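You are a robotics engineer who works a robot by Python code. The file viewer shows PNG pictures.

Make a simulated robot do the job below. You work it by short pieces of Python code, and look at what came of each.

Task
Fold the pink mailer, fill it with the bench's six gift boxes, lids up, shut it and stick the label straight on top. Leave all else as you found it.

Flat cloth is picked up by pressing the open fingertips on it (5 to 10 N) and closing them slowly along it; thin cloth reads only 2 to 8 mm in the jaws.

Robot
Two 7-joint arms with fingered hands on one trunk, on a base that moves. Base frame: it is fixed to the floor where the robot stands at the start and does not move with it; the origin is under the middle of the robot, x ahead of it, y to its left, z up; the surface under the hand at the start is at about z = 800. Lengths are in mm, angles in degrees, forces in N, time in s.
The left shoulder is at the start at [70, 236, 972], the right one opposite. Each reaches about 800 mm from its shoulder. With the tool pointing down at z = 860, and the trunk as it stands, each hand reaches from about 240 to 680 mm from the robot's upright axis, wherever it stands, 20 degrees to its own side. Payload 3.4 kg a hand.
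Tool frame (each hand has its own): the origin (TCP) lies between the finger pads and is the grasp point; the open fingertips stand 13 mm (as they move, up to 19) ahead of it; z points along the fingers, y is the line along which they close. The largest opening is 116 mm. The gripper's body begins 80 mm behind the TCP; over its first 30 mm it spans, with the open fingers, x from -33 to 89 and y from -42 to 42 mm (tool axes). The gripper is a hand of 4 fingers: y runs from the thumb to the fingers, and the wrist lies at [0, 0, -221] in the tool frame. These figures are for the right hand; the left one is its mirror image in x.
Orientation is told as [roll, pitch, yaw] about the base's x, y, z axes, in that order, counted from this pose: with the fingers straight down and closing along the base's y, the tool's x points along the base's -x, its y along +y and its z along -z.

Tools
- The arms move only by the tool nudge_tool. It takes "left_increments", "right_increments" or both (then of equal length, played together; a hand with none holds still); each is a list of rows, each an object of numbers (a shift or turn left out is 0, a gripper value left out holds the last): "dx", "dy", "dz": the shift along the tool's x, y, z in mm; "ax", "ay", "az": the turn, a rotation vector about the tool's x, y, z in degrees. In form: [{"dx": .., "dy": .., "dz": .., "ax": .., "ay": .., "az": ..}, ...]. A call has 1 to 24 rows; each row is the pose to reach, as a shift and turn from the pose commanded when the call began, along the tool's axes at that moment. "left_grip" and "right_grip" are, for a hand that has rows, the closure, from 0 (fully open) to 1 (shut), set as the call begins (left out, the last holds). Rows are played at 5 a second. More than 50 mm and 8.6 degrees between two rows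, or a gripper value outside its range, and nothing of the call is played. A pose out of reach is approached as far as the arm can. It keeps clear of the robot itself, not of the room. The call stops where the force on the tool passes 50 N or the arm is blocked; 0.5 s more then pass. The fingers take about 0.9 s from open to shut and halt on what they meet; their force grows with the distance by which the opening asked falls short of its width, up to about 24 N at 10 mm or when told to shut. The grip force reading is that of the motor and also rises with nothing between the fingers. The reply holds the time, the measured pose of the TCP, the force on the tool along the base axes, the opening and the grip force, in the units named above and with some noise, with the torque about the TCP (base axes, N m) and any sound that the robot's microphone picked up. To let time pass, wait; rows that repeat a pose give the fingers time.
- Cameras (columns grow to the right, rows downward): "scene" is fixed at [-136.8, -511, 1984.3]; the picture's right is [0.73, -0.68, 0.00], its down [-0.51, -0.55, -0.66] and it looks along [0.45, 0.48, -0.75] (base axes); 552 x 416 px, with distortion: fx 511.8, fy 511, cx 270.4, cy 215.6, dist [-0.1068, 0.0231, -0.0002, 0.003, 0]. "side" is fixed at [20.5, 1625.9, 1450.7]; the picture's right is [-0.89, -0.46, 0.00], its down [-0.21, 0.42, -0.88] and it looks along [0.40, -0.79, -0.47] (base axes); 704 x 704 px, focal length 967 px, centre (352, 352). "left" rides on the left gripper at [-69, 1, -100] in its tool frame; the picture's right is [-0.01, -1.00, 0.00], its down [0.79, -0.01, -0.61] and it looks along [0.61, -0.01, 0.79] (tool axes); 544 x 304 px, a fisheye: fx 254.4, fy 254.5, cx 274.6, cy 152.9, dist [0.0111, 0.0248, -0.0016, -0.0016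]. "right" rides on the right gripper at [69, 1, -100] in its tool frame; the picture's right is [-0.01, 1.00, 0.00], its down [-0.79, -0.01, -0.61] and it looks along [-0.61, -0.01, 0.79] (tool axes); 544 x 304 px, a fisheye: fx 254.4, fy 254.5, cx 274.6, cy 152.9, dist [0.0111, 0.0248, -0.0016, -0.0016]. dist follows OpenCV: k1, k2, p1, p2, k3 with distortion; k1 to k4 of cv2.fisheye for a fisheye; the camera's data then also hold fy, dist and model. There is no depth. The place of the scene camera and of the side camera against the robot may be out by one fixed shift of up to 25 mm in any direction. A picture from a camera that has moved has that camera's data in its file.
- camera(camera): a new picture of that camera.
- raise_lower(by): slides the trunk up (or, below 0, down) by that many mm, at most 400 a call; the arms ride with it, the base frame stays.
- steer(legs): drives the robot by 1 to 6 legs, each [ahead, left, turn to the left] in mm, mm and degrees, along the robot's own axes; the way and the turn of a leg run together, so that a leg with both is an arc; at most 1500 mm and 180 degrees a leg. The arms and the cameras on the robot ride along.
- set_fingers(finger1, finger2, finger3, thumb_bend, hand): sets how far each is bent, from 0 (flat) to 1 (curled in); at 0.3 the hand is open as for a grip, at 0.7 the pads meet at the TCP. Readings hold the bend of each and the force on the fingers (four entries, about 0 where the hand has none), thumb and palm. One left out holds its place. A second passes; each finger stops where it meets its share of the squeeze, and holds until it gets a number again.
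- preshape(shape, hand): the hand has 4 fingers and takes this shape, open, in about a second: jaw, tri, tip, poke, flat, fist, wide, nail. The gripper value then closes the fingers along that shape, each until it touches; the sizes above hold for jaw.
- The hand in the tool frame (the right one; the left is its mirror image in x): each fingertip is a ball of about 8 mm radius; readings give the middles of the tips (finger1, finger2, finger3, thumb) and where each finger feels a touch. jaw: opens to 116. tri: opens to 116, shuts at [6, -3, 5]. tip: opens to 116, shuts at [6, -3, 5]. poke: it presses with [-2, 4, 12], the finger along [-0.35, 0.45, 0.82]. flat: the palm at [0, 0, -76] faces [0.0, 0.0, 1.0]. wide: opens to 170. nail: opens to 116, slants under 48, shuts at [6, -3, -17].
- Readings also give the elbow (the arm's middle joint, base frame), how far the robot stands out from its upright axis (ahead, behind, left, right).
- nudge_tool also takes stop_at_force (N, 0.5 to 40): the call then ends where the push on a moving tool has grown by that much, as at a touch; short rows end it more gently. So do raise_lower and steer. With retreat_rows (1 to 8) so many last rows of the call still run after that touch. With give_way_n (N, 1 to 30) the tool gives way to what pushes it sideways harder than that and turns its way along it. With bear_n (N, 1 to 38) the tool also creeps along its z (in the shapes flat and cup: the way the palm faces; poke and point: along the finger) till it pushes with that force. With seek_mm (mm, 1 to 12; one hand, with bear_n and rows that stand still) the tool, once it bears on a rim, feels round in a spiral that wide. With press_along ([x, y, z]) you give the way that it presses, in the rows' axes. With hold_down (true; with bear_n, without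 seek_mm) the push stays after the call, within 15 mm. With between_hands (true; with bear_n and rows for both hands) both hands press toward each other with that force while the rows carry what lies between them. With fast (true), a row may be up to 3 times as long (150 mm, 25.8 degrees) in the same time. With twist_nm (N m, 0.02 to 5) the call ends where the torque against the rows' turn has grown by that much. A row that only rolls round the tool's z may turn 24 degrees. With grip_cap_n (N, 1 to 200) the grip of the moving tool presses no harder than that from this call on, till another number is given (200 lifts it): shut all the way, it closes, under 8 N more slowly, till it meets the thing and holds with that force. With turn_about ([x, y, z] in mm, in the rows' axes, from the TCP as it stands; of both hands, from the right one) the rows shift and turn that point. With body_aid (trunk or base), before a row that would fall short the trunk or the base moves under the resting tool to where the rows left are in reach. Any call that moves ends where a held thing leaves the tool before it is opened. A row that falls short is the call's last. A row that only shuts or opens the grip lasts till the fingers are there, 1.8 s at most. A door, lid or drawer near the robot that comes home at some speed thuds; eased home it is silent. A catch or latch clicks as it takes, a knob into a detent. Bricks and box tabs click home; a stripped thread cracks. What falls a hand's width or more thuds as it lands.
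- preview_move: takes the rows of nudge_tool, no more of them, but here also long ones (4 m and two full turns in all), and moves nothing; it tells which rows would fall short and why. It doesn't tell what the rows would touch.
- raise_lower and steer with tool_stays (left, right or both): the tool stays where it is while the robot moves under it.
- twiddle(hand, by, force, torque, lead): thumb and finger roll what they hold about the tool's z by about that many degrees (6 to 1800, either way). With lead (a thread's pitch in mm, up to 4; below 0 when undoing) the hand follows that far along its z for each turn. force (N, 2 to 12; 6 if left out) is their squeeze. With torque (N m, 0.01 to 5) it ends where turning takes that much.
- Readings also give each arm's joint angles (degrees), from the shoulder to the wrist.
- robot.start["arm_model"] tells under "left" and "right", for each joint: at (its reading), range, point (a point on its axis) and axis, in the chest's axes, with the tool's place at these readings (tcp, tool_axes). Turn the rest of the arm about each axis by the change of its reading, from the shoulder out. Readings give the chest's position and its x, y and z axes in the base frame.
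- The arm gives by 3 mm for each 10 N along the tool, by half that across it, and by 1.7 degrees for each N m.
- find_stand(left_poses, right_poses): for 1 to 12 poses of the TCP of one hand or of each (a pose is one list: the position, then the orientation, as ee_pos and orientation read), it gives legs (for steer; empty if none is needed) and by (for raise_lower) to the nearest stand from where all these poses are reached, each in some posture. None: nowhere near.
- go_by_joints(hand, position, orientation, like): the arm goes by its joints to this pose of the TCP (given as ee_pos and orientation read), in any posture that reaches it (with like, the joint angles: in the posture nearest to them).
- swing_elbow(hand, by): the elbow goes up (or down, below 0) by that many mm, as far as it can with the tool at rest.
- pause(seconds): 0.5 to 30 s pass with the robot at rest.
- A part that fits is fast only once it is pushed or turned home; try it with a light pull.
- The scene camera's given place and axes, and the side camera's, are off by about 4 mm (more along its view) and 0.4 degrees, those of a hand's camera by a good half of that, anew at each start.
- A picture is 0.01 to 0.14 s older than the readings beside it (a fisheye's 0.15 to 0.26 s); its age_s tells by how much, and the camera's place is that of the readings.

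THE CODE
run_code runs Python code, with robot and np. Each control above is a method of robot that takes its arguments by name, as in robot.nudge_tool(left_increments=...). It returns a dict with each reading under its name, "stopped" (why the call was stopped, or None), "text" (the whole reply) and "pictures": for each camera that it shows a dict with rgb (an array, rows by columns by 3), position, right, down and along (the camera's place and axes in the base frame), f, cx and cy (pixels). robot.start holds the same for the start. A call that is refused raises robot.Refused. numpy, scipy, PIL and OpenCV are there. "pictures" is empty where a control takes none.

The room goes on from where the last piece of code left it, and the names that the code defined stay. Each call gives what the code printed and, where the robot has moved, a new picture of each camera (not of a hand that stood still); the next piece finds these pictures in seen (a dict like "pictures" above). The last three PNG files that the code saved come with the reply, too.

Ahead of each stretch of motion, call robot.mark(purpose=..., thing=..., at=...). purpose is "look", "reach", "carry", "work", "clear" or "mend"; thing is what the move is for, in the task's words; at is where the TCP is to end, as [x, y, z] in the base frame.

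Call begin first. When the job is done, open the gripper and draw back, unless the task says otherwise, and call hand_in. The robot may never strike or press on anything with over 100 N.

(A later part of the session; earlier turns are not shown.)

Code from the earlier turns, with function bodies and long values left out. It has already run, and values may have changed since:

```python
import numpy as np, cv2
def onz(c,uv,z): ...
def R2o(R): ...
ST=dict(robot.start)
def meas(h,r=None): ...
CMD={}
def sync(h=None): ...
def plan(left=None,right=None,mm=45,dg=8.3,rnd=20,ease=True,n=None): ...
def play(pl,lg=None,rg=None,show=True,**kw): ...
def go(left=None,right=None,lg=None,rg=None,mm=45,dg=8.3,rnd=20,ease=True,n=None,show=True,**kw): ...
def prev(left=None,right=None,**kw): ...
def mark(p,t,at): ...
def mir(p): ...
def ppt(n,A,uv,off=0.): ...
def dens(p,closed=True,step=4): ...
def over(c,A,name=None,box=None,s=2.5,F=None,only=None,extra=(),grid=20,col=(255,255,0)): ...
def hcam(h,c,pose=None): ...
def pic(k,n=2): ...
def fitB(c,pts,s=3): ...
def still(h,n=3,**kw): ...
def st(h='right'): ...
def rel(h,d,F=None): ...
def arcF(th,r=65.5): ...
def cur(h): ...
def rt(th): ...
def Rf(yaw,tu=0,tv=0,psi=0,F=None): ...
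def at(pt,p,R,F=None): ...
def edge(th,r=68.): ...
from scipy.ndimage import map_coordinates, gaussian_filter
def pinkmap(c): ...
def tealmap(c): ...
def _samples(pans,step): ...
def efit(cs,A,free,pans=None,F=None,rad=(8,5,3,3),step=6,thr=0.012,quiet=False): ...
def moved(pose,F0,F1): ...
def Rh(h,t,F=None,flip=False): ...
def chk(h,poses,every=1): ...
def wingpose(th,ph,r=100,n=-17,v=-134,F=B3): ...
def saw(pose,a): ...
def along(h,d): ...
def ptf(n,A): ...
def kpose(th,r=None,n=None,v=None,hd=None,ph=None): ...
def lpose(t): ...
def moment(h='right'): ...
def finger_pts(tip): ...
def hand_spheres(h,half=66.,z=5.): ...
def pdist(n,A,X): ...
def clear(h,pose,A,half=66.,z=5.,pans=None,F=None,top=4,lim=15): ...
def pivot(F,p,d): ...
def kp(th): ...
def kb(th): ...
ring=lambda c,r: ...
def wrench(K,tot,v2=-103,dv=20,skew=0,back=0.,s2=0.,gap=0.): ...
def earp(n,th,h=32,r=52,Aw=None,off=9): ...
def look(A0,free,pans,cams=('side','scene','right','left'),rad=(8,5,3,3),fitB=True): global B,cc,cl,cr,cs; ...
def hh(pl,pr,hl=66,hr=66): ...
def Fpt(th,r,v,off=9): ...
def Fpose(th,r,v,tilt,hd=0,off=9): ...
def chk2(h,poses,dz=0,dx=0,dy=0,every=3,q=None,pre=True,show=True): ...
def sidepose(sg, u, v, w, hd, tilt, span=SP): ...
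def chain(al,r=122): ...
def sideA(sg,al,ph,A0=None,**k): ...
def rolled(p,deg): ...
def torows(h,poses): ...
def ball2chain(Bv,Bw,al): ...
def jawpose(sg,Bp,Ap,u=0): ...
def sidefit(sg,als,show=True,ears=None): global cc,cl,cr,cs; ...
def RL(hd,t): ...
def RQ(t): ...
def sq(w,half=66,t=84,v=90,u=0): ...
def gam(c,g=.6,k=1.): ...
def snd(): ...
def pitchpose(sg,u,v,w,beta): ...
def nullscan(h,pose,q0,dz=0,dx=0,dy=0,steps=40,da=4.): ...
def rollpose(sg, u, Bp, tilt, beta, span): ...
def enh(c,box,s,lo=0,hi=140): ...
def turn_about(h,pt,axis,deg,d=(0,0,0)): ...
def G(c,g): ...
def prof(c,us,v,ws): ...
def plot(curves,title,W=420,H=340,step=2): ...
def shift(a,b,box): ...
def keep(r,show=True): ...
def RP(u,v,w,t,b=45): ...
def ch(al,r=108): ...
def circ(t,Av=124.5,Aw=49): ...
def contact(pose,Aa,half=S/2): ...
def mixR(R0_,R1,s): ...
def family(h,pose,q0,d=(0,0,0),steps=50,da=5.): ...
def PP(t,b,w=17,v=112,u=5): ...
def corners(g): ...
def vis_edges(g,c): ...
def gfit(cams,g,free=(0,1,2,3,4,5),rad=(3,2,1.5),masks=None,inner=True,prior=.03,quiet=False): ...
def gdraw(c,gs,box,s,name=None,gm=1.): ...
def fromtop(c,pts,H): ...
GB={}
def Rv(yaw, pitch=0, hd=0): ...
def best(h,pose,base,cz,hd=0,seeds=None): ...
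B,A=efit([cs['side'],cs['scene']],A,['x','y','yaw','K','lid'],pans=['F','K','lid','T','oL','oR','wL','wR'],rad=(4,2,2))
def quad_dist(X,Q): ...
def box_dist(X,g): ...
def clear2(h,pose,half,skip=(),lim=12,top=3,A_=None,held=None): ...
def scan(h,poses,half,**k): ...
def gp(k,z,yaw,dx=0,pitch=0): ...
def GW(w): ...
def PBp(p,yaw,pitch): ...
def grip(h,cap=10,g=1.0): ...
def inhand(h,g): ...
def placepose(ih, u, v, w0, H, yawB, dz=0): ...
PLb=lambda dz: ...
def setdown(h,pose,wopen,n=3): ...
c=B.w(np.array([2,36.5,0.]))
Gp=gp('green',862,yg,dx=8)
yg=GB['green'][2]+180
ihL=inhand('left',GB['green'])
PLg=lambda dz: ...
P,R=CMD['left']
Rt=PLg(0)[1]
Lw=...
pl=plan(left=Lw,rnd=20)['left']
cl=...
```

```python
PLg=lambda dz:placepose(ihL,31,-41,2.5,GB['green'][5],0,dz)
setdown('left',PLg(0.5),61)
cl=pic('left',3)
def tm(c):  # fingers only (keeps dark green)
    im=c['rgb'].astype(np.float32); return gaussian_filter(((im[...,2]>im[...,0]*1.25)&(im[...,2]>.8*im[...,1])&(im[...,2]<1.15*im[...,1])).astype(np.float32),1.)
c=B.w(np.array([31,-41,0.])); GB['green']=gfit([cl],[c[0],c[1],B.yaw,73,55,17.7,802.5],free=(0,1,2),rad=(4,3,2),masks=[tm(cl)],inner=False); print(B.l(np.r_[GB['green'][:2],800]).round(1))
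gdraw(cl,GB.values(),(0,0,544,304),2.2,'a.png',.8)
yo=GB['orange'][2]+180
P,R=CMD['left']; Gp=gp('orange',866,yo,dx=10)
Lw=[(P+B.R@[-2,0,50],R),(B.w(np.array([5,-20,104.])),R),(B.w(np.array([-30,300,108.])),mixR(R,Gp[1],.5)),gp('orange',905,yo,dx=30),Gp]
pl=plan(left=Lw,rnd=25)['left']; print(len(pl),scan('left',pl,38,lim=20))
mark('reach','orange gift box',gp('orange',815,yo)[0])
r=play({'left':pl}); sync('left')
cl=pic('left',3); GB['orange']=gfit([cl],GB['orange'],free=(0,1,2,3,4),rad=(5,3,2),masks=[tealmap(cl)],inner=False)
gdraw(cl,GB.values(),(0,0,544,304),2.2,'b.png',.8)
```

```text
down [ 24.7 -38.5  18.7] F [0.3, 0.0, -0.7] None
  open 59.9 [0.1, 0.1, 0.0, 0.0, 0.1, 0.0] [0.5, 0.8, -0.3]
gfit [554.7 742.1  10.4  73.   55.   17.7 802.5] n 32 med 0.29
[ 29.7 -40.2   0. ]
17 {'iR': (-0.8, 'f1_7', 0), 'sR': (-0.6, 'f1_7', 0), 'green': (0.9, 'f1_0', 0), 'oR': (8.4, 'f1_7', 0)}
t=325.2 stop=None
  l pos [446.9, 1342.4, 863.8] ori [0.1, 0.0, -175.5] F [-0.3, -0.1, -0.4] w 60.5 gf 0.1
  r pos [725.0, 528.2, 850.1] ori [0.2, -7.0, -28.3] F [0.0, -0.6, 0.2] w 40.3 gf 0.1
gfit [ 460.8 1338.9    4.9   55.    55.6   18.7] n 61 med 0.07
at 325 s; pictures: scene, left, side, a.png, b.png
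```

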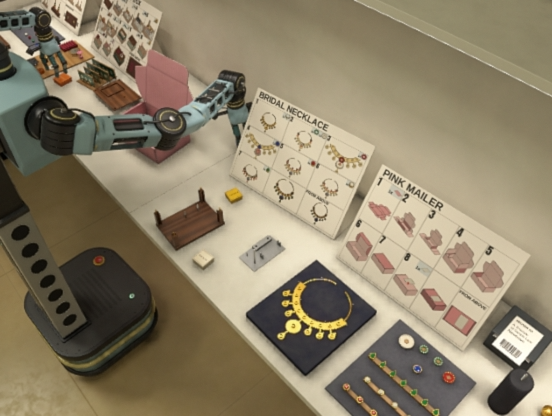

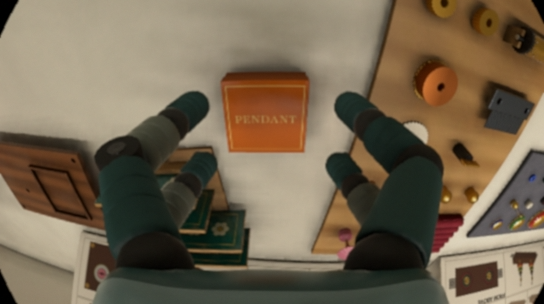

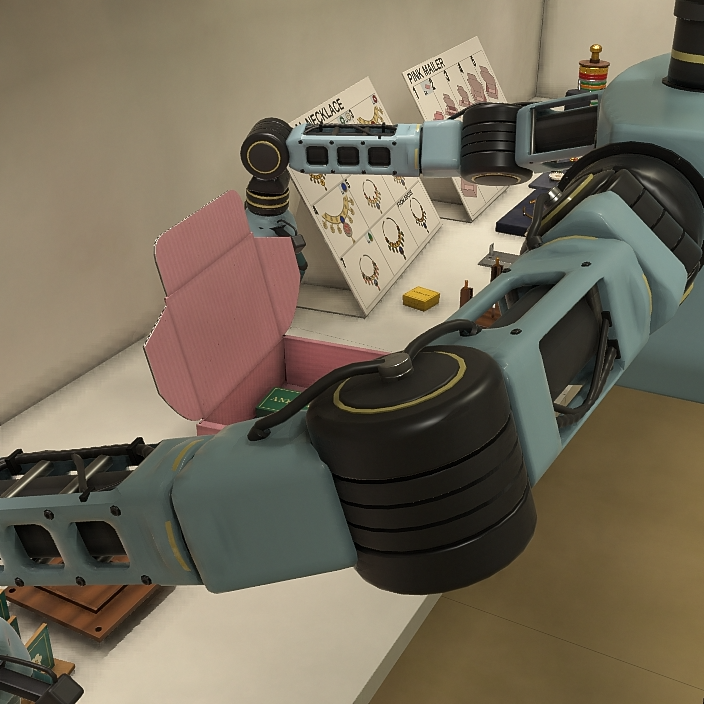

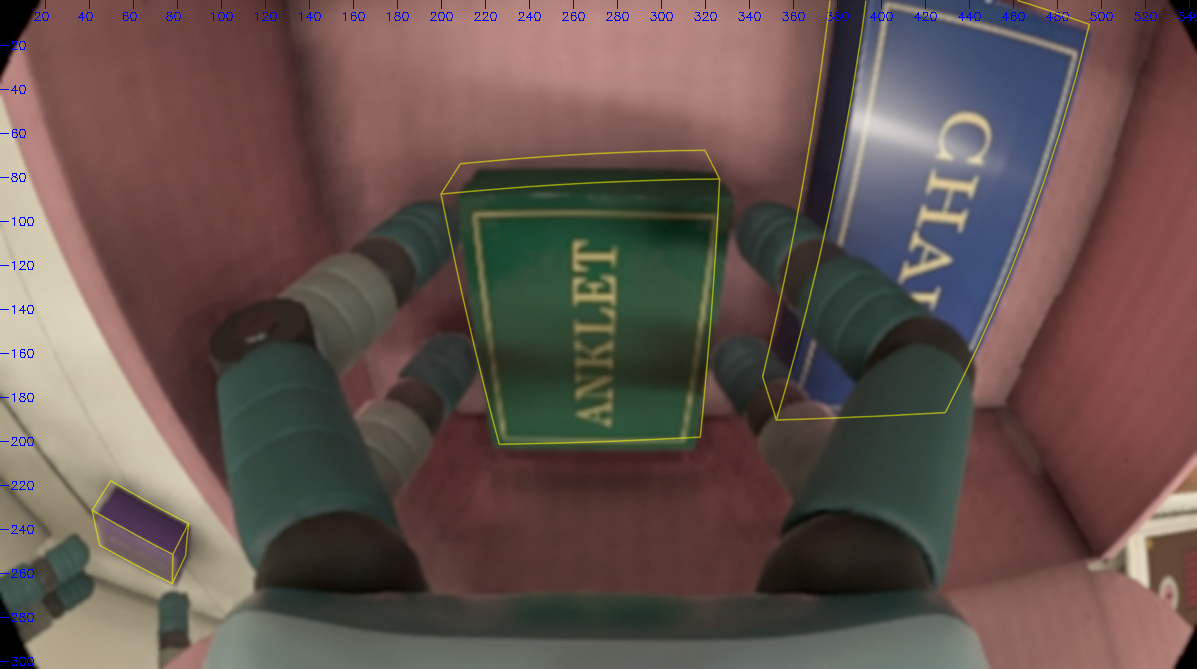

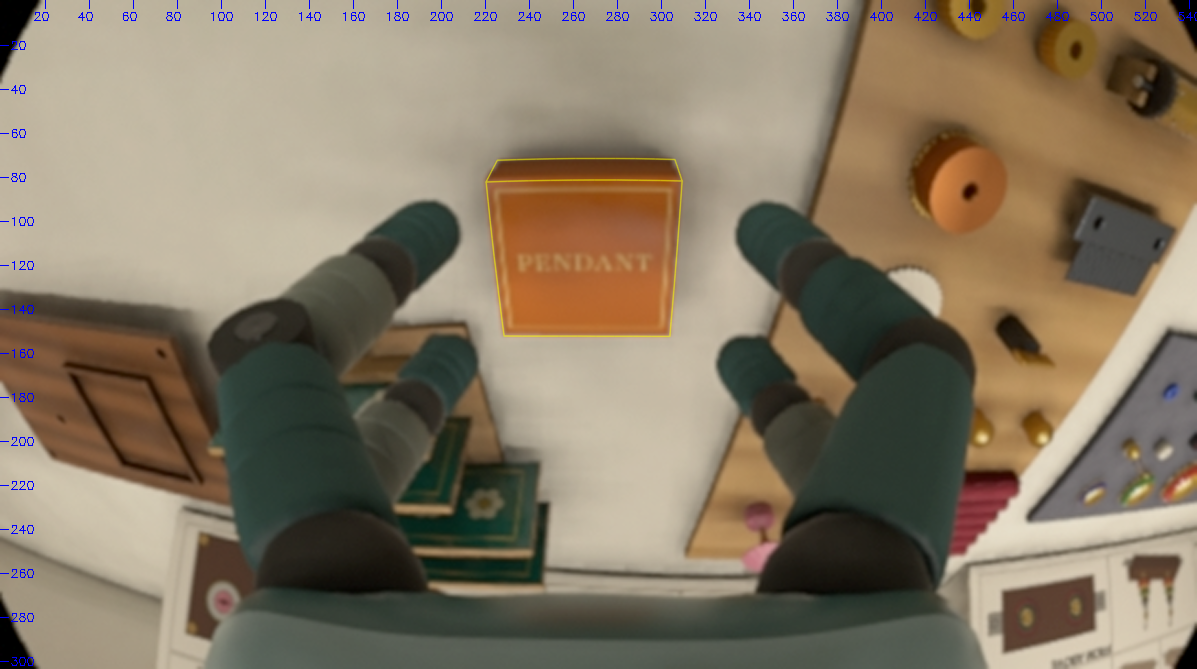

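```python
c=B.w(np.array([33,-39.5,0.])); GB['green']=np.array([c[0],c[1],B.yaw,73,55,17.7,802.5])
print(onz(cl,np.array([(372,90.),(345,160)]),806).round())
sync(); cr=pic('right',3); GB['purple']=gfit([cr],GB['purple'],free=(0,1,2),rad=(4,2),masks=[tealmap(cr)],inner=False)
yo=GB['orange'][2]+180; yp=GB['purple'][2]+90
# purple: fingertip centres (5 mm ahead of the TCP) straddle the box's middle
Pp=gp('purple',818.3,yp,dx=-0.6,pitch=7)
mark('reach','orange and purple gift boxes',gp('orange',815,yo)[0])
r=go(left=[gp('orange',835,yo),gp('orange',815,yo)],right=[(Pp[0]+[0,0,18],Pp[1]),Pp],lg=GW(71),rg=GW(63),n=4,rnd=5)
print(ST['left_finger forces'],ST['right_finger forces']); sync()
cr=pic('right',2); gdraw(cr,GB.values(),(120,0,420,240),4,'b.png',.8)
print(inhand('right',GB['purple'])[0].round(1),inhand('left',GB['orange'])[0].round(1))
```

```text
[[ 436. 1412.  806.]
 [ 500. 1408.  806.]]
gfit [ 725.9  521.3 -119.4   47.2   46.6   19.2] n 40 med 0.19
t=327.5 stop=None
  l pos [461.0, 1335.9, 815.9] ori [0.1, 0.0, -174.9] F [-0.1, 0.1, 0.4] w 70.5 gf 0.1
  r pos [723.8, 521.5, 820.3] ori [0.1, -6.9, -29.4] F [0.0, -1.0, 0.3] w 62.5 gf 0.0
[0.1, 0.0, 0.1, 0.1, 0.0, 0.1] [0.0, 0.0, 0.0, 0.0, 0.0, 0.0]
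[-0.6  0.9 10.9] [ 0.  -3.   6.5]
at 327 s; pictures: scene, right, left, side, b.png
```

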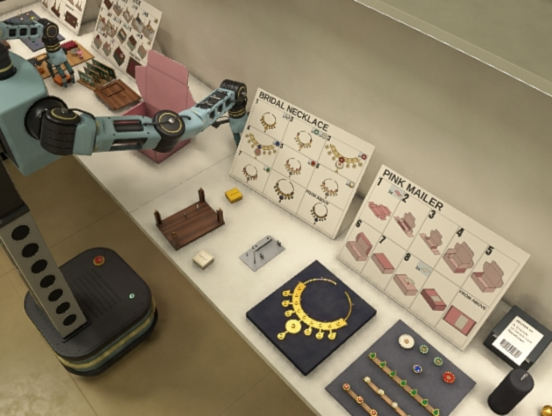

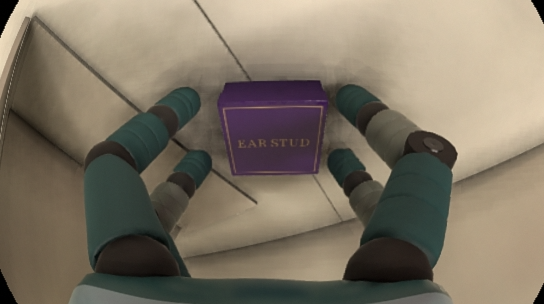

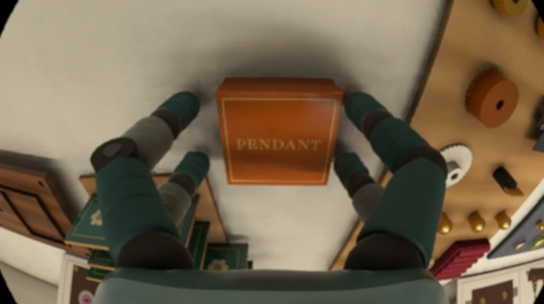

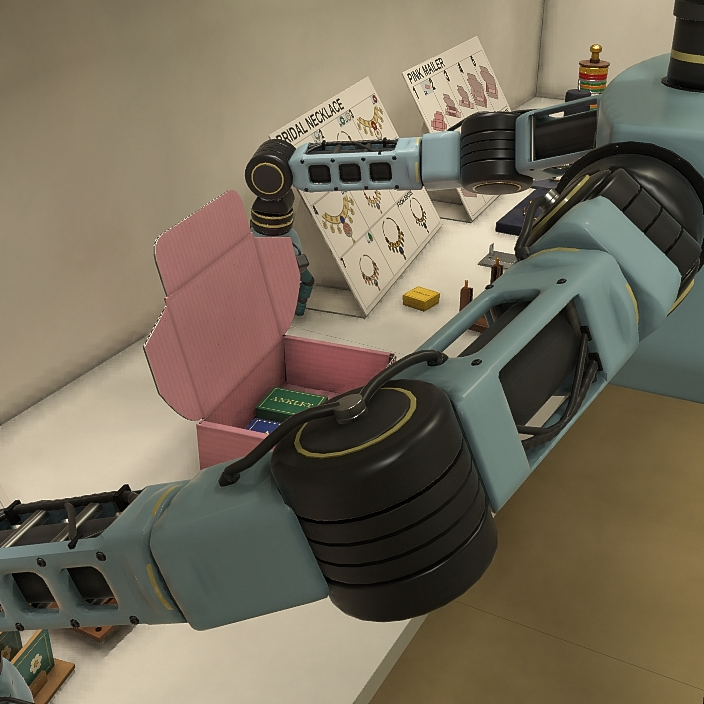

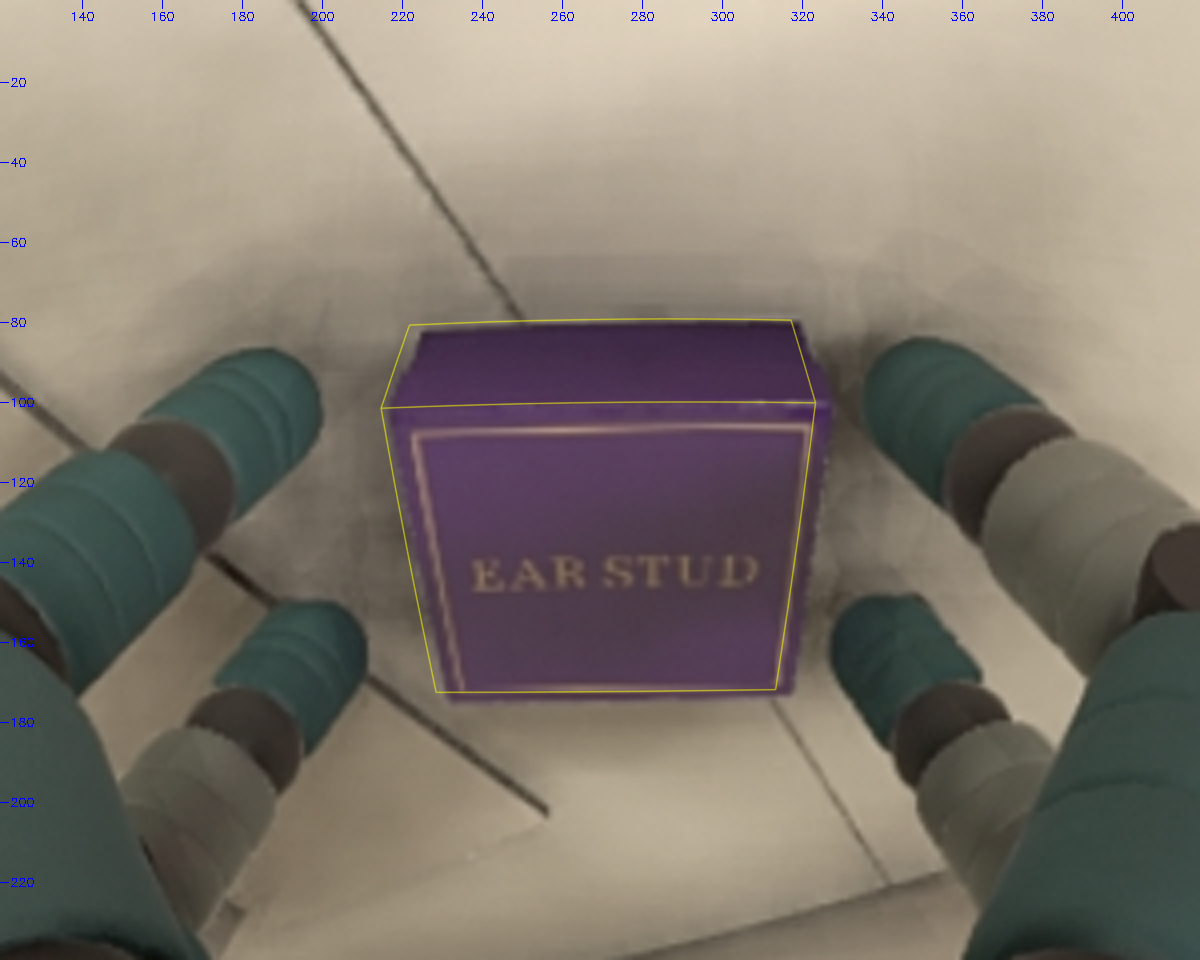

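```python
P,R=CMD['right']; PL,RL_=CMD['left']
play({'right':[(P+[0,0,-2.3]+R@[0,1.5,0],R)],'left':[(PL+[0,2.5,-.7],RL_)]},show=False)
r=play({'left':[CMD['left']],'right':[CMD['right']]},lg=1.,rg=1.,grip_cap_n=10)
for h in ('left','right'): print(ST[h+'_finger forces'],ST[h+'_fingertips'])
sync()
cr=pic('right',3); cl=pic('left',3)
GB['purple']=gfit([cr],GB['purple'],free=(0,1,2),rad=(5,3,2),masks=[tealmap(cr)],inner=False)
GB['orange']=gfit([cl],GB['orange'],free=(0,1,2),rad=(5,3,2),masks=[tealmap(cl)],inner=False)
ihL=inhand('left',GB['orange']); ihR=inhand('right',GB['purple']); print(ihL[0].round(1),ihR[0].round(1))
```

```text
t=329.5 stop=None
  l pos [461.1, 1338.0, 816.0] ori [0.1, 0.0, -175.0] F [0.2, -0.1, 0.4] w 50.4 gf 9.7
  r pos [724.9, 521.0, 819.2] ori [0.1, -6.9, -29.4] F [0.3, 0.6, 0.0] w 43.6 gf 9.7
[8.1, 8.3, 8.1, 0.0, 8.4, 0.1] [[-18.7, 33.4, 4.4], [19.0, 33.0, 3.9], [18.9, -32.9, 4.4], [-18.2, -33.0, 3.7]]
[8.0, 8.0, 7.4, 0.0, 8.3, 0.0] [[19.0, 30.1, 5.2], [-19.4, 30.1, 5.2], [-19.2, -28.8, 3.9], [20.0, -28.9, 4.1]]
gfit [ 728.8  519.6 -118.7   47.2   46.6   19.2] n 23 med 0.12
gfit [ 461.6 1337.5    5.6   55.    55.6   18.7] n 40 med 0.27
[0.4 0.5 6.6] [-2.9  0.7 10. ]
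at 330 s; pictures: scene, right, left, side
```

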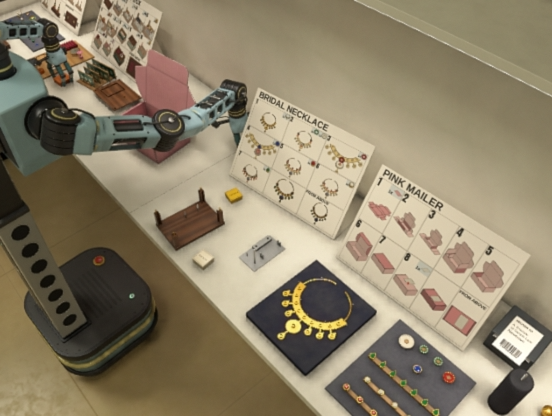

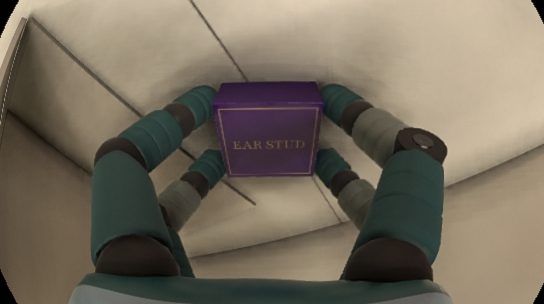

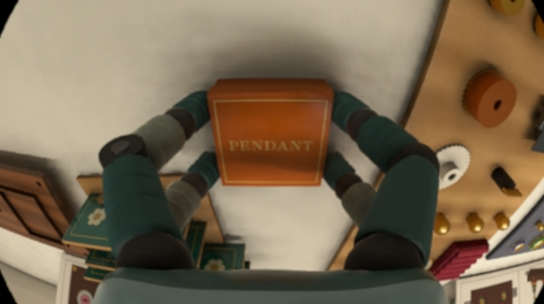

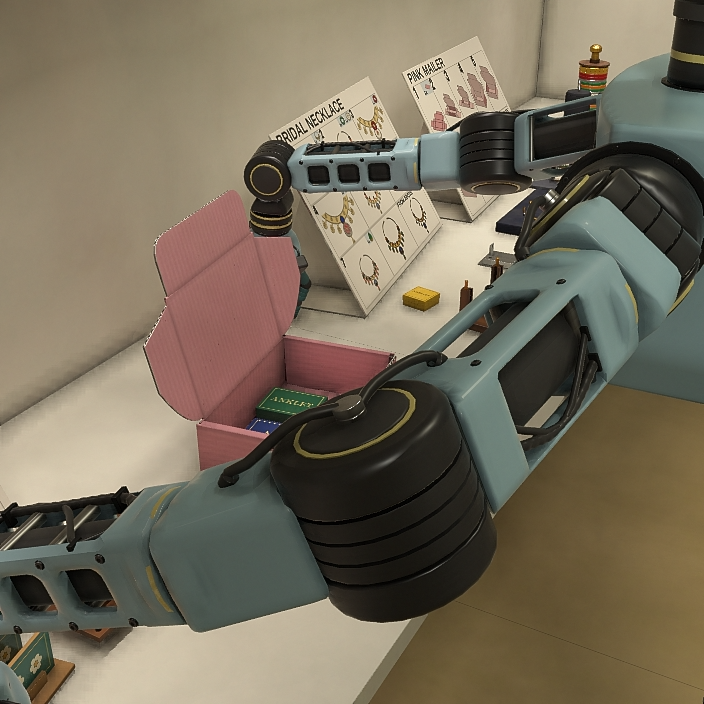

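```python
import inspect
import dis
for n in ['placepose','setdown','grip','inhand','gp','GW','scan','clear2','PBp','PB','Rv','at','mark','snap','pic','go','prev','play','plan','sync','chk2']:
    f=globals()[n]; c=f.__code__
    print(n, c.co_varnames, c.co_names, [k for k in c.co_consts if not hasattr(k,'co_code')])
print(A); print(B.__dict__ if hasattr(B,'__dict__') else B)
from PIL import Image
cs=pic('scene'); cd=pic('side')
Image.fromarray(cs['rgb']).resize((1104,832),Image.LANCZOS).save('s.png')
Image.fromarray(cd['rgb']).resize((1056,1056),Image.LANCZOS).save('d.png')
```

```text
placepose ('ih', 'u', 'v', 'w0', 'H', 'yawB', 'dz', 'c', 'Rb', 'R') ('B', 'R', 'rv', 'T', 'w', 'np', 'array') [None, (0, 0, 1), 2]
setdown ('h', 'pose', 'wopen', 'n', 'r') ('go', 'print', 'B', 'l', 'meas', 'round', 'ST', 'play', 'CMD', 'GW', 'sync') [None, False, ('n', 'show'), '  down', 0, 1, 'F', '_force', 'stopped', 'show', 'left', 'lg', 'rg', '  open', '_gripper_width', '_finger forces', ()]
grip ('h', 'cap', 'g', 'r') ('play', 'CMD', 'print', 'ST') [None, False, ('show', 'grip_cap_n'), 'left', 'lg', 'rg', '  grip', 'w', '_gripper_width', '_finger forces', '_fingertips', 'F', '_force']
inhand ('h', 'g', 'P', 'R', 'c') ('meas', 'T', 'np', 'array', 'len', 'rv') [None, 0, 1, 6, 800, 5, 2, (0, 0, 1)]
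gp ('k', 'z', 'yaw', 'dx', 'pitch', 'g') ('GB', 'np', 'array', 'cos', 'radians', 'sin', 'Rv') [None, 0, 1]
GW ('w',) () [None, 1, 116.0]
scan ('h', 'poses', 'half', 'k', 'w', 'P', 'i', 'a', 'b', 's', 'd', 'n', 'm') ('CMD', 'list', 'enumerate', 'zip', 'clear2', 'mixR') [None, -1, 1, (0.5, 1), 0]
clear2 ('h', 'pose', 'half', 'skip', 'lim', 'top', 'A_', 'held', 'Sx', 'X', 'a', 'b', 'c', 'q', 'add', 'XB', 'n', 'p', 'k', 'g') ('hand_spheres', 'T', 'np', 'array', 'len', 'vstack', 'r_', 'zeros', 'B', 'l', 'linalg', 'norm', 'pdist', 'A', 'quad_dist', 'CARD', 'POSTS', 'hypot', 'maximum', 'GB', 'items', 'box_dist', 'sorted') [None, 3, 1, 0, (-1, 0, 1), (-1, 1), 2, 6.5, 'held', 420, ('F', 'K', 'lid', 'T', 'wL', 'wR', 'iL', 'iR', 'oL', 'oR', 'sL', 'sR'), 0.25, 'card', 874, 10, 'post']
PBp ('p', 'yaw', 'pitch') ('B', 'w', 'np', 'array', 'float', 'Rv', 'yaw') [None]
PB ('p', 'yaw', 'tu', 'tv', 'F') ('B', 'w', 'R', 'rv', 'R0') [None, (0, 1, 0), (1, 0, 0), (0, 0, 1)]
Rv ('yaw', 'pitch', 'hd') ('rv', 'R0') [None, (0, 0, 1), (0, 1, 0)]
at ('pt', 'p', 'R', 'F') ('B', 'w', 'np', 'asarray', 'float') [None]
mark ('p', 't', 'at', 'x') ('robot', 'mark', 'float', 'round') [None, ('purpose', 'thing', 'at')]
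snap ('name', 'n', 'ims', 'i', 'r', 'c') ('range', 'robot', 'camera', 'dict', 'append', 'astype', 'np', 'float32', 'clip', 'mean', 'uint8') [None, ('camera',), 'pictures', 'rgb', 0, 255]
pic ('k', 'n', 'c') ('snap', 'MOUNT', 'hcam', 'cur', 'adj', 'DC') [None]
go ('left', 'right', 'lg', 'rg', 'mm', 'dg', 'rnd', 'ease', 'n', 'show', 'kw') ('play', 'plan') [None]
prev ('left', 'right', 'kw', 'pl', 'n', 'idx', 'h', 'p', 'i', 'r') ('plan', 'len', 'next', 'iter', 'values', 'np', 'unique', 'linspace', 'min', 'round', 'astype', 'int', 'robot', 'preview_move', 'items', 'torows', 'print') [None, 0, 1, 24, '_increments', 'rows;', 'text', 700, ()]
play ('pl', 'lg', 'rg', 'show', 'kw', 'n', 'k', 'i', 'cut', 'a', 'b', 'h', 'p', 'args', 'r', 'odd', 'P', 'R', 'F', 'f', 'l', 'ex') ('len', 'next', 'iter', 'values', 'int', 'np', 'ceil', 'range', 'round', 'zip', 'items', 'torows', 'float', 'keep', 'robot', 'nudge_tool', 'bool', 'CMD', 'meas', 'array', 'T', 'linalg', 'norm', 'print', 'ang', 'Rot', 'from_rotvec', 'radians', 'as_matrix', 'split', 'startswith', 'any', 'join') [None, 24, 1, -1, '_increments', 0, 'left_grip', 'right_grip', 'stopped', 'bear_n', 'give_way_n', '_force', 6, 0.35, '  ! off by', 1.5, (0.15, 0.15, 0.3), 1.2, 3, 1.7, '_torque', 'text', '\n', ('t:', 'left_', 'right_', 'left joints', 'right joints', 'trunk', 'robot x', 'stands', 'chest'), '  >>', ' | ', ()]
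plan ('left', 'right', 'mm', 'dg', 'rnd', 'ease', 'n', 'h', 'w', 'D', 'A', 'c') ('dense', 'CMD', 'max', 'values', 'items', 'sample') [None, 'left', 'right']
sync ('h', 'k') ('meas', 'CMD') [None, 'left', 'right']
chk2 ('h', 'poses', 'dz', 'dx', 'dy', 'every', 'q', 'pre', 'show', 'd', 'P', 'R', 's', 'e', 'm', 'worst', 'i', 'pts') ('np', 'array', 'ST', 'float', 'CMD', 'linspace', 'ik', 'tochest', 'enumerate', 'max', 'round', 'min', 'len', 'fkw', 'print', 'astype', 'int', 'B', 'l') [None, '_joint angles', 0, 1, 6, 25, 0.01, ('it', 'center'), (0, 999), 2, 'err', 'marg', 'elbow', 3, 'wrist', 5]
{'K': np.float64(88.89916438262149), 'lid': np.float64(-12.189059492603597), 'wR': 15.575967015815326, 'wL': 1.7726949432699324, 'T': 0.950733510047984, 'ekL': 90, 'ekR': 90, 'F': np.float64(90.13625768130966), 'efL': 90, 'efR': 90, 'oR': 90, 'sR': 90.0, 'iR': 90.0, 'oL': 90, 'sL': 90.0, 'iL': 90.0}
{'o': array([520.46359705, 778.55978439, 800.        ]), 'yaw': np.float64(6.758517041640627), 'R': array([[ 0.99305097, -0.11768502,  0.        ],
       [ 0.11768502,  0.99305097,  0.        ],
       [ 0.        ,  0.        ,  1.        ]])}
at 330 s; pictures: s.png, d.png
```

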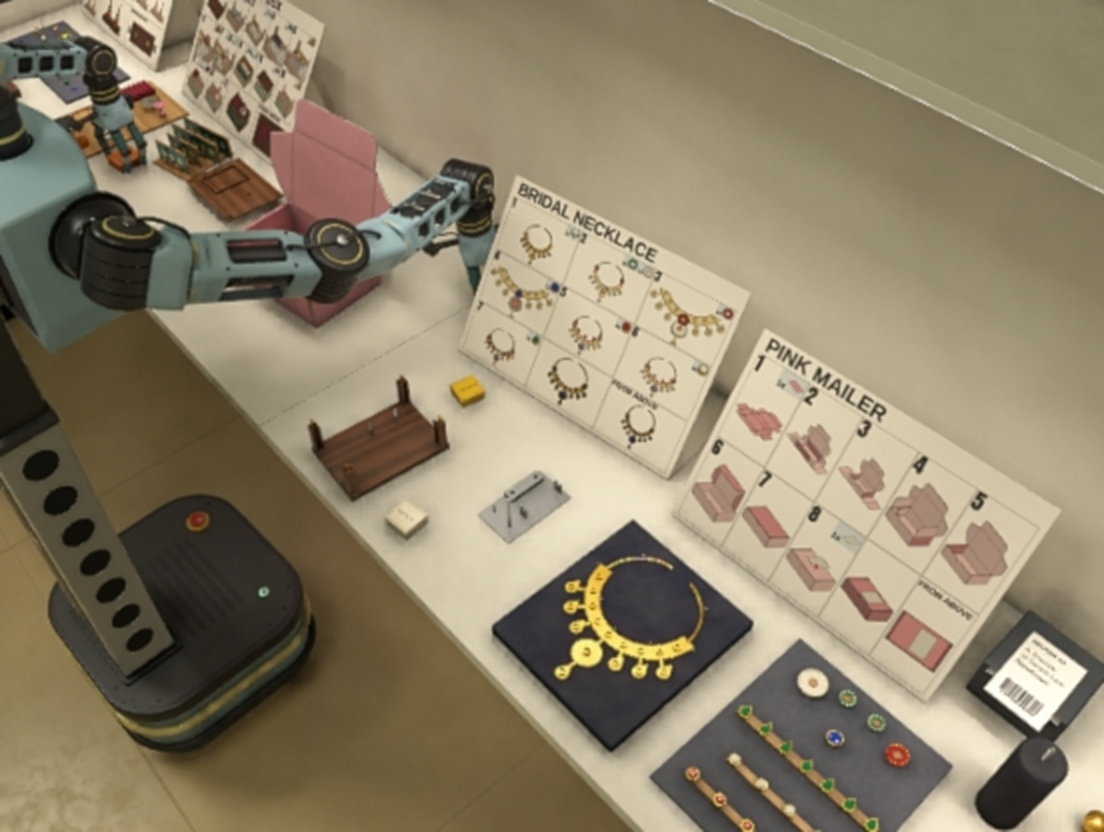

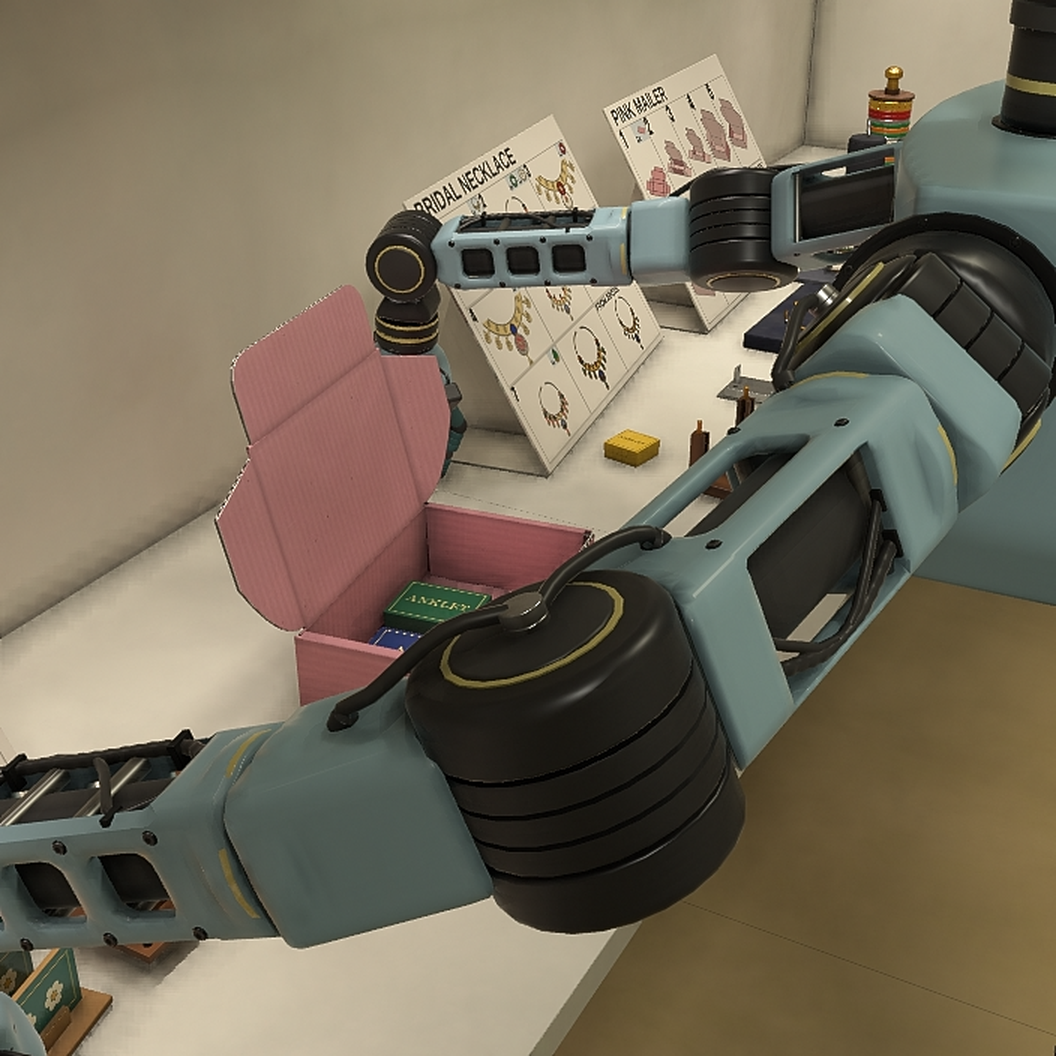

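```python
sync()
print(ST['left_gripper_width'],ST['right_gripper_width'])
gP=GB['purple']; gO=GB['orange']
pPur=lambda dz: placepose(ihR,27,-39.5,20.2,gP[5],-90,dz)
pOr=lambda dz: placepose(ihL,-36,-41,2.5,gO[5],0,dz)
print(B.l(pPur(0)[0]), R2o(pPur(0)[1])); print(B.l(pOr(0)[0]), R2o(pOr(0)[1]))
Rw=[gp('purple',852,-29,dx=-10,pitch=7),PBp([105,-240,62],-32,7),PBp([30,-228,80],-24,6),PBp([-8,-190,110],-14,3),(B.w(np.array([5,-90,108.])),pPur(0)[1]),(B.w(np.array([20,-45,100.])),pPur(0)[1]),pPur(35)]
print([ (np.round(p[0]),np.round(R2o(p[1]))) for p in Rw], R2o(CMD['right'][1]))
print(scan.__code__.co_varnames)
import types
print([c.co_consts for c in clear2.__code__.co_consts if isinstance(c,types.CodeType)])
dis.dis(scan)
```

```text
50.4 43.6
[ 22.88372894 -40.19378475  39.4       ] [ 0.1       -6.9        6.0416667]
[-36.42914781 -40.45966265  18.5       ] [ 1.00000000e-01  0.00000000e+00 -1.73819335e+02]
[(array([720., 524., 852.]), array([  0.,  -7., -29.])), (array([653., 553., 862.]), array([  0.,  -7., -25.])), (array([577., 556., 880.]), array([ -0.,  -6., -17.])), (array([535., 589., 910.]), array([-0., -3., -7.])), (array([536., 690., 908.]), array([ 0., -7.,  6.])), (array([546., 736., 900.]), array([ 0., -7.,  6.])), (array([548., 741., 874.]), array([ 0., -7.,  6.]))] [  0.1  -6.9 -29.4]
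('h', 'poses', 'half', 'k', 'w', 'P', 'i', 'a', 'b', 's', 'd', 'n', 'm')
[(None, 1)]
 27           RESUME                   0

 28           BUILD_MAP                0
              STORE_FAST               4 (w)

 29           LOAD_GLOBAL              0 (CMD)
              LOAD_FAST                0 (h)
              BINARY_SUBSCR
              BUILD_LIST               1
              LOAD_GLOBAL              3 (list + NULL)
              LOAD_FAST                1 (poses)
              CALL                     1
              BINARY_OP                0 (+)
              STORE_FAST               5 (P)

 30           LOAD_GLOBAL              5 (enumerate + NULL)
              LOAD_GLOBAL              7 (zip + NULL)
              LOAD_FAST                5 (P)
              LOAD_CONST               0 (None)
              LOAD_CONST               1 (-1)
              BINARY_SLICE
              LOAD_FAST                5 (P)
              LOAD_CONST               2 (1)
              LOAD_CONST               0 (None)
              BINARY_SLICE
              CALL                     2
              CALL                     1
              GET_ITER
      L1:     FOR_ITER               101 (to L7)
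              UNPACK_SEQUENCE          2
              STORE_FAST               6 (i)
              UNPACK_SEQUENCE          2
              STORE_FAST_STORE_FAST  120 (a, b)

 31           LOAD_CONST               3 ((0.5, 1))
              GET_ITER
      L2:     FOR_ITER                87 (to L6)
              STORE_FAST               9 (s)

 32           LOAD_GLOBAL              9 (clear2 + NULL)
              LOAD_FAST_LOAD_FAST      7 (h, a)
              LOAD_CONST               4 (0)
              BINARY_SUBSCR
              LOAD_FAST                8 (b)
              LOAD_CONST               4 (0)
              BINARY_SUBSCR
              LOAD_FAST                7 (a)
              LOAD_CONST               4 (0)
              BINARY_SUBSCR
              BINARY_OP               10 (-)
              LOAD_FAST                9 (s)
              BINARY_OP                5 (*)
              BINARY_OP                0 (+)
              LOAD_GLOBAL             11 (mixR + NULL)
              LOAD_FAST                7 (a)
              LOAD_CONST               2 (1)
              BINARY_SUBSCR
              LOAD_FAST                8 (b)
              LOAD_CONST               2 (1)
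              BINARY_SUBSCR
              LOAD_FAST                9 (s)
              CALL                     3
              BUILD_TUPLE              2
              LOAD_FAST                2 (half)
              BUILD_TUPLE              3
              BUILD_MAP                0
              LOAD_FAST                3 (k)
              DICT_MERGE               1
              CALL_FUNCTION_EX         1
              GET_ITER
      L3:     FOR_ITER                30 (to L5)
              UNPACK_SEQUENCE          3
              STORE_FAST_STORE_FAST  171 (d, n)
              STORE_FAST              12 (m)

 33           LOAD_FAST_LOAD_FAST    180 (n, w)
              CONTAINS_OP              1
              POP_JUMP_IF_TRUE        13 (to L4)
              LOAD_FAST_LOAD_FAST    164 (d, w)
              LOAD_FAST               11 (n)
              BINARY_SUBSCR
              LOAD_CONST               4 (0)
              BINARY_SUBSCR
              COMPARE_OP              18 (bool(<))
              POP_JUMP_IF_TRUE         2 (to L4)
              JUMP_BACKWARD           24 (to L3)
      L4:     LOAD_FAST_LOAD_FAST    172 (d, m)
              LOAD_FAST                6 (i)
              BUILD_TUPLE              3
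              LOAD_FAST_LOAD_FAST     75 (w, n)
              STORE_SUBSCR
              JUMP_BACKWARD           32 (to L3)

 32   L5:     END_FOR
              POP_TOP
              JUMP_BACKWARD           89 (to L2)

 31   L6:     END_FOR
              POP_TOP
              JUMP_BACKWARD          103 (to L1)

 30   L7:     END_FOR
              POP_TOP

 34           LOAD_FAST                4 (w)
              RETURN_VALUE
at 330 s; pictures: none, as the robot has not moved
```

```python
dis.dis(clear2, depth=0) if False else None
import io, contextlib
s=io.StringIO()
with contextlib.redirect_stdout(s): dis.dis(clear2)
t=s.getvalue().split('\n')
print('\n'.join(' '.join(l.split()[-2:]) for l in t[:140] if l.strip()).replace('\n',' ; '))
```

```text
4 (lim) ; 20 (N) ; 21 (out) ; 22 (r) ; RESUME 0 ; + NULL) ; (h, half) ; CALL 2 ; UNPACK_SEQUENCE 2 ; 8 (Sx) ; 20 (N) ; 8 (Sx) ; 0 (None) ; 0 (None) ; BUILD_SLICE 2 ; 0 (None) ; 1 (3) ; BUILD_SLICE 2 ; BUILD_TUPLE 2 ; BINARY_SUBSCR ; 1 (pose) ; 2 (1) ; BINARY_SUBSCR ; 2 (T) ; 4 (@) ; 1 (pose) ; 3 (0) ; BINARY_SUBSCR ; 0 (+) ; (X, Sx) ; 0 (None) ; 0 (None) ; BUILD_SLICE 2 ; 1 (3) ; BUILD_TUPLE 2 ; BINARY_SUBSCR ; 22 (r) ; 7 (held) ; (to L11) ; 4 (np) ; + NULL|self) ; 0, 1)) ; GET_ITER ; 10 (a) ; 11 (b) ; 12 (c) ; SWAP 4 ; BUILD_LIST 0 ; SWAP 2 ; GET_ITER ; (to L7) ; 10 (a) ; 0, 1)) ; GET_ITER ; GET_ITER ; (to L6) ; 11 (b) ; ((-1, 1)) ; GET_ITER ; GET_ITER ; (to L5) ; (c, a) ; (b, c) ; BUILD_TUPLE 3 ; LIST_APPEND 4 ; (to L4) ; L5: END_FOR ; POP_TOP ; (to L3) ; L6: END_FOR ; POP_TOP ; (to L2) ; L7: END_FOR ; POP_TOP ; SWAP 4 ; 12 (c) ; 11 (b) ; 10 (a) ; CALL 1 ; 4 (np) ; + NULL|self) ; 7 (held) ; 0 (None) ; 1 (3) ; BINARY_SLICE ; CALL 1 ; 5 (*) ; 6 (2) ; 11 (/) ; 3 (0) ; 3 (0) ; + NULL) ; 7 (held) ; CALL 1 ; 1 (3) ; 148 (bool(>))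 ; (to L9) ; 7 (held) ; 1 (3) ; BINARY_SUBSCR ; (to L10) ; 7 (6.5) ; BUILD_LIST 3 ; 0 (+) ; 13 (q) ; 4 (np) ; + NULL|self) ; (X, q) ; 1 (pose) ; 2 (1) ; BINARY_SUBSCR ; 2 (T) ; 4 (@) ; 1 (pose) ; 3 (0) ; BINARY_SUBSCR ; 0 (+) ; BUILD_LIST 2 ; CALL 1 ; 9 (X) ; 4 (np) ; 12 (r_) ; 22 (r) ; 4 (np) ; + NULL|self) ; + NULL) ; 13 (q) ; CALL 1 ; CALL 1 ; BUILD_TUPLE 2 ; BINARY_SUBSCR ; 22 (r) ; 20 (N) ; 8 ('held') ; BUILD_LIST 1
at 330 s; pictures: none, as the robot has not moved
```

```python
def showscan(w): print({k:(round(float(v[0]),1),v[1],v[2]) for k,v in w.items()})
showscan(scan('right',Rw+[pPur(0.5)],23,held=(47,47,19,10),skip=('purple',)))
RL=pOr(0)[1]
Lw=[(np.array([456,1334,860.]),CMD['left'][1]),(np.array([440,1290,915.]),CMD['left'][1]),(B.w(np.array([-50,260,125.])),RL)]
Lw2=[(B.w(np.array([-40,90,112.])),RL),(B.w(np.array([-37,-30,100.])),RL),pOr(35),pOr(0.5)]
showscan(scan('left',Lw+Lw2,27,held=(55,55,19,6.6),skip=('orange',)))
chk2('left',Lw+Lw2,every=1); chk2('right',Rw+[pPur(0.5)],every=1)
prev(left=Lw,right=Rw)
```

```text
{'green': (-2.5, 'held', 7), 'iR': (5.4, 'th_7', 7), 'sR': (5.4, 'th_7', 7)}
{'F': (8.4, 'f1_4', 5), 'iR': (2.5, 'f2_7', 6), 'sR': (2.5, 'f2_7', 6), 'green': (5.2, 'held', 6), 'blue': (6.1, 'th_3', 6)}
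0 [ 39  88 -55  84  90 -73 -90] err 0.0 marg 42 elbow [-290.  538.  368.] wrist [  1. 560. 281.]
1 [ 40  96 -52 100  93 -77 -82] err 0.0 marg 38 elbow [-316.  542.  403.] wrist [-20. 518. 336.]
2 [ 48  69 -53 129  78 -96 -31] err 0.0 marg 15 elbow [-227.  507.  319.] wrist [-50. 260. 346.]
3 [ 65  35 -74 114  72 -99 -10] err 0.0 marg 16 elbow [-117.  383.  292.] wrist [-40.  90. 333.]
4 [ 74  11 -84  93  75 -93  -4] err 0.0 marg 22 elbow [-85. 271. 312.] wrist [-37. -30. 321.]
5 [ 73   9 -91  88  73 -86  -5] err 0.0 marg 29 elbow [-87. 259. 303.] wrist [-36. -40. 275.]
6 [ 70   8 -94  85  71 -82  -6] err 0.0 marg 31 elbow [-92. 255. 291.] wrist [-36. -40. 240.]
0 [ 69  23 -65  45  59 -82 -40] err 0.0 marg 33 elbow [-154. -305.  300.] wrist [ 146. -260.  272.]
1 [ 64  36 -68  77  62 -87 -27] err 0.0 marg 28 elbow [-191. -361.  290.] wrist [  82. -226.  282.]
2 [ 63  49 -71 101  67 -89 -23] err 0.0 marg 26 elbow [-231. -407.  303.] wrist [   9. -219.  300.]
3 [ 69  50 -76 110  74 -92 -24] err 0.0 marg 23 elbow [-227. -410.  322.] wrist [ -19. -187.  331.]
4 [ 75  35 -83 106  71 -89 -24] err 0.0 marg 26 elbow [-174. -354.  325.] wrist [-22. -90. 328.]
5 [ 78  25 -87  98  72 -86 -22] err 0.0 marg 29 elbow [-149. -314.  330.] wrist [ -7. -45. 320.]
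6 [ 77  24 -90  95  71 -83 -22] err 0.0 marg 32 elbow [-148. -307.  324.] wrist [ -4. -40. 294.]
7 [ 74  23 -92  93  68 -79 -22] err 0.0 marg 36 elbow [-150. -303.  309.] wrist [ -4. -40. 260.]
11 rows; every row is in reach
left fingertips at the last pose, as now bent (base frame): [[425.0, 996.0, 918.0], [463.0, 1001.0, 919.0], [456.0, 1067.0, 918.0], [418.0, 1063.0, 919.0]]
right fingertips at the last pose, as now bent (base frame): [[525.0, 770.0, 864.0], [562.0, 774.0, 869.0], [568.0, 715.0, 870.0], [531.0, 711.0, 865.0]]
at 330 s; pictures: scene, side
```

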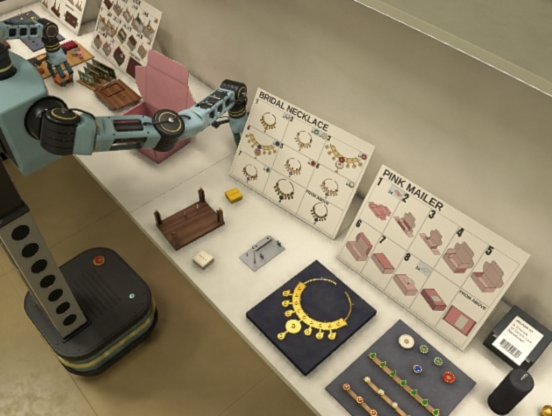

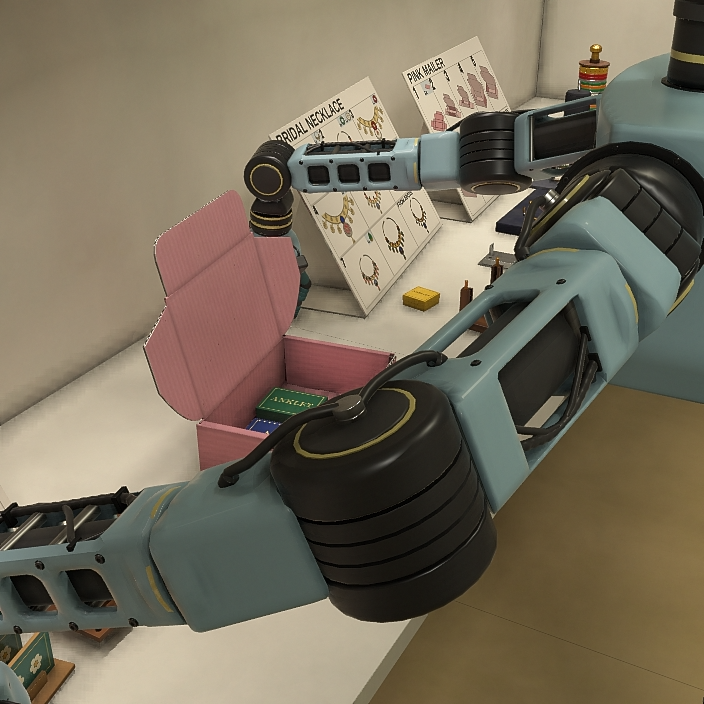

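```python
mark('carry','purple gift box (and orange one) to the mailer',Rw[-1][0])
r=go(left=Lw,right=Rw,mm=30,show=False)
print(r['stopped'], ST['left_gripper_width'],ST['right_gripper_width'],ST['left_force'],ST['right_force'])
sync()
print(B.l(meas('right')[0]))
cr=pic('right'); cl=pic('left'); cd=pic('side'); cs=pic('scene')
Image.fromarray(np.vstack([cr['rgb'],cl['rgb']])).resize((1088,1216),Image.LANCZOS).save('h.png')
```

```text
None 50.4 42.4 [0.9, -0.3, 0.2] [-0.7, 0.3, 0.3]
[ 21.35062354 -36.82835406  70.8       ]
at 333 s; pictures: scene, right, left, side, h.png
```

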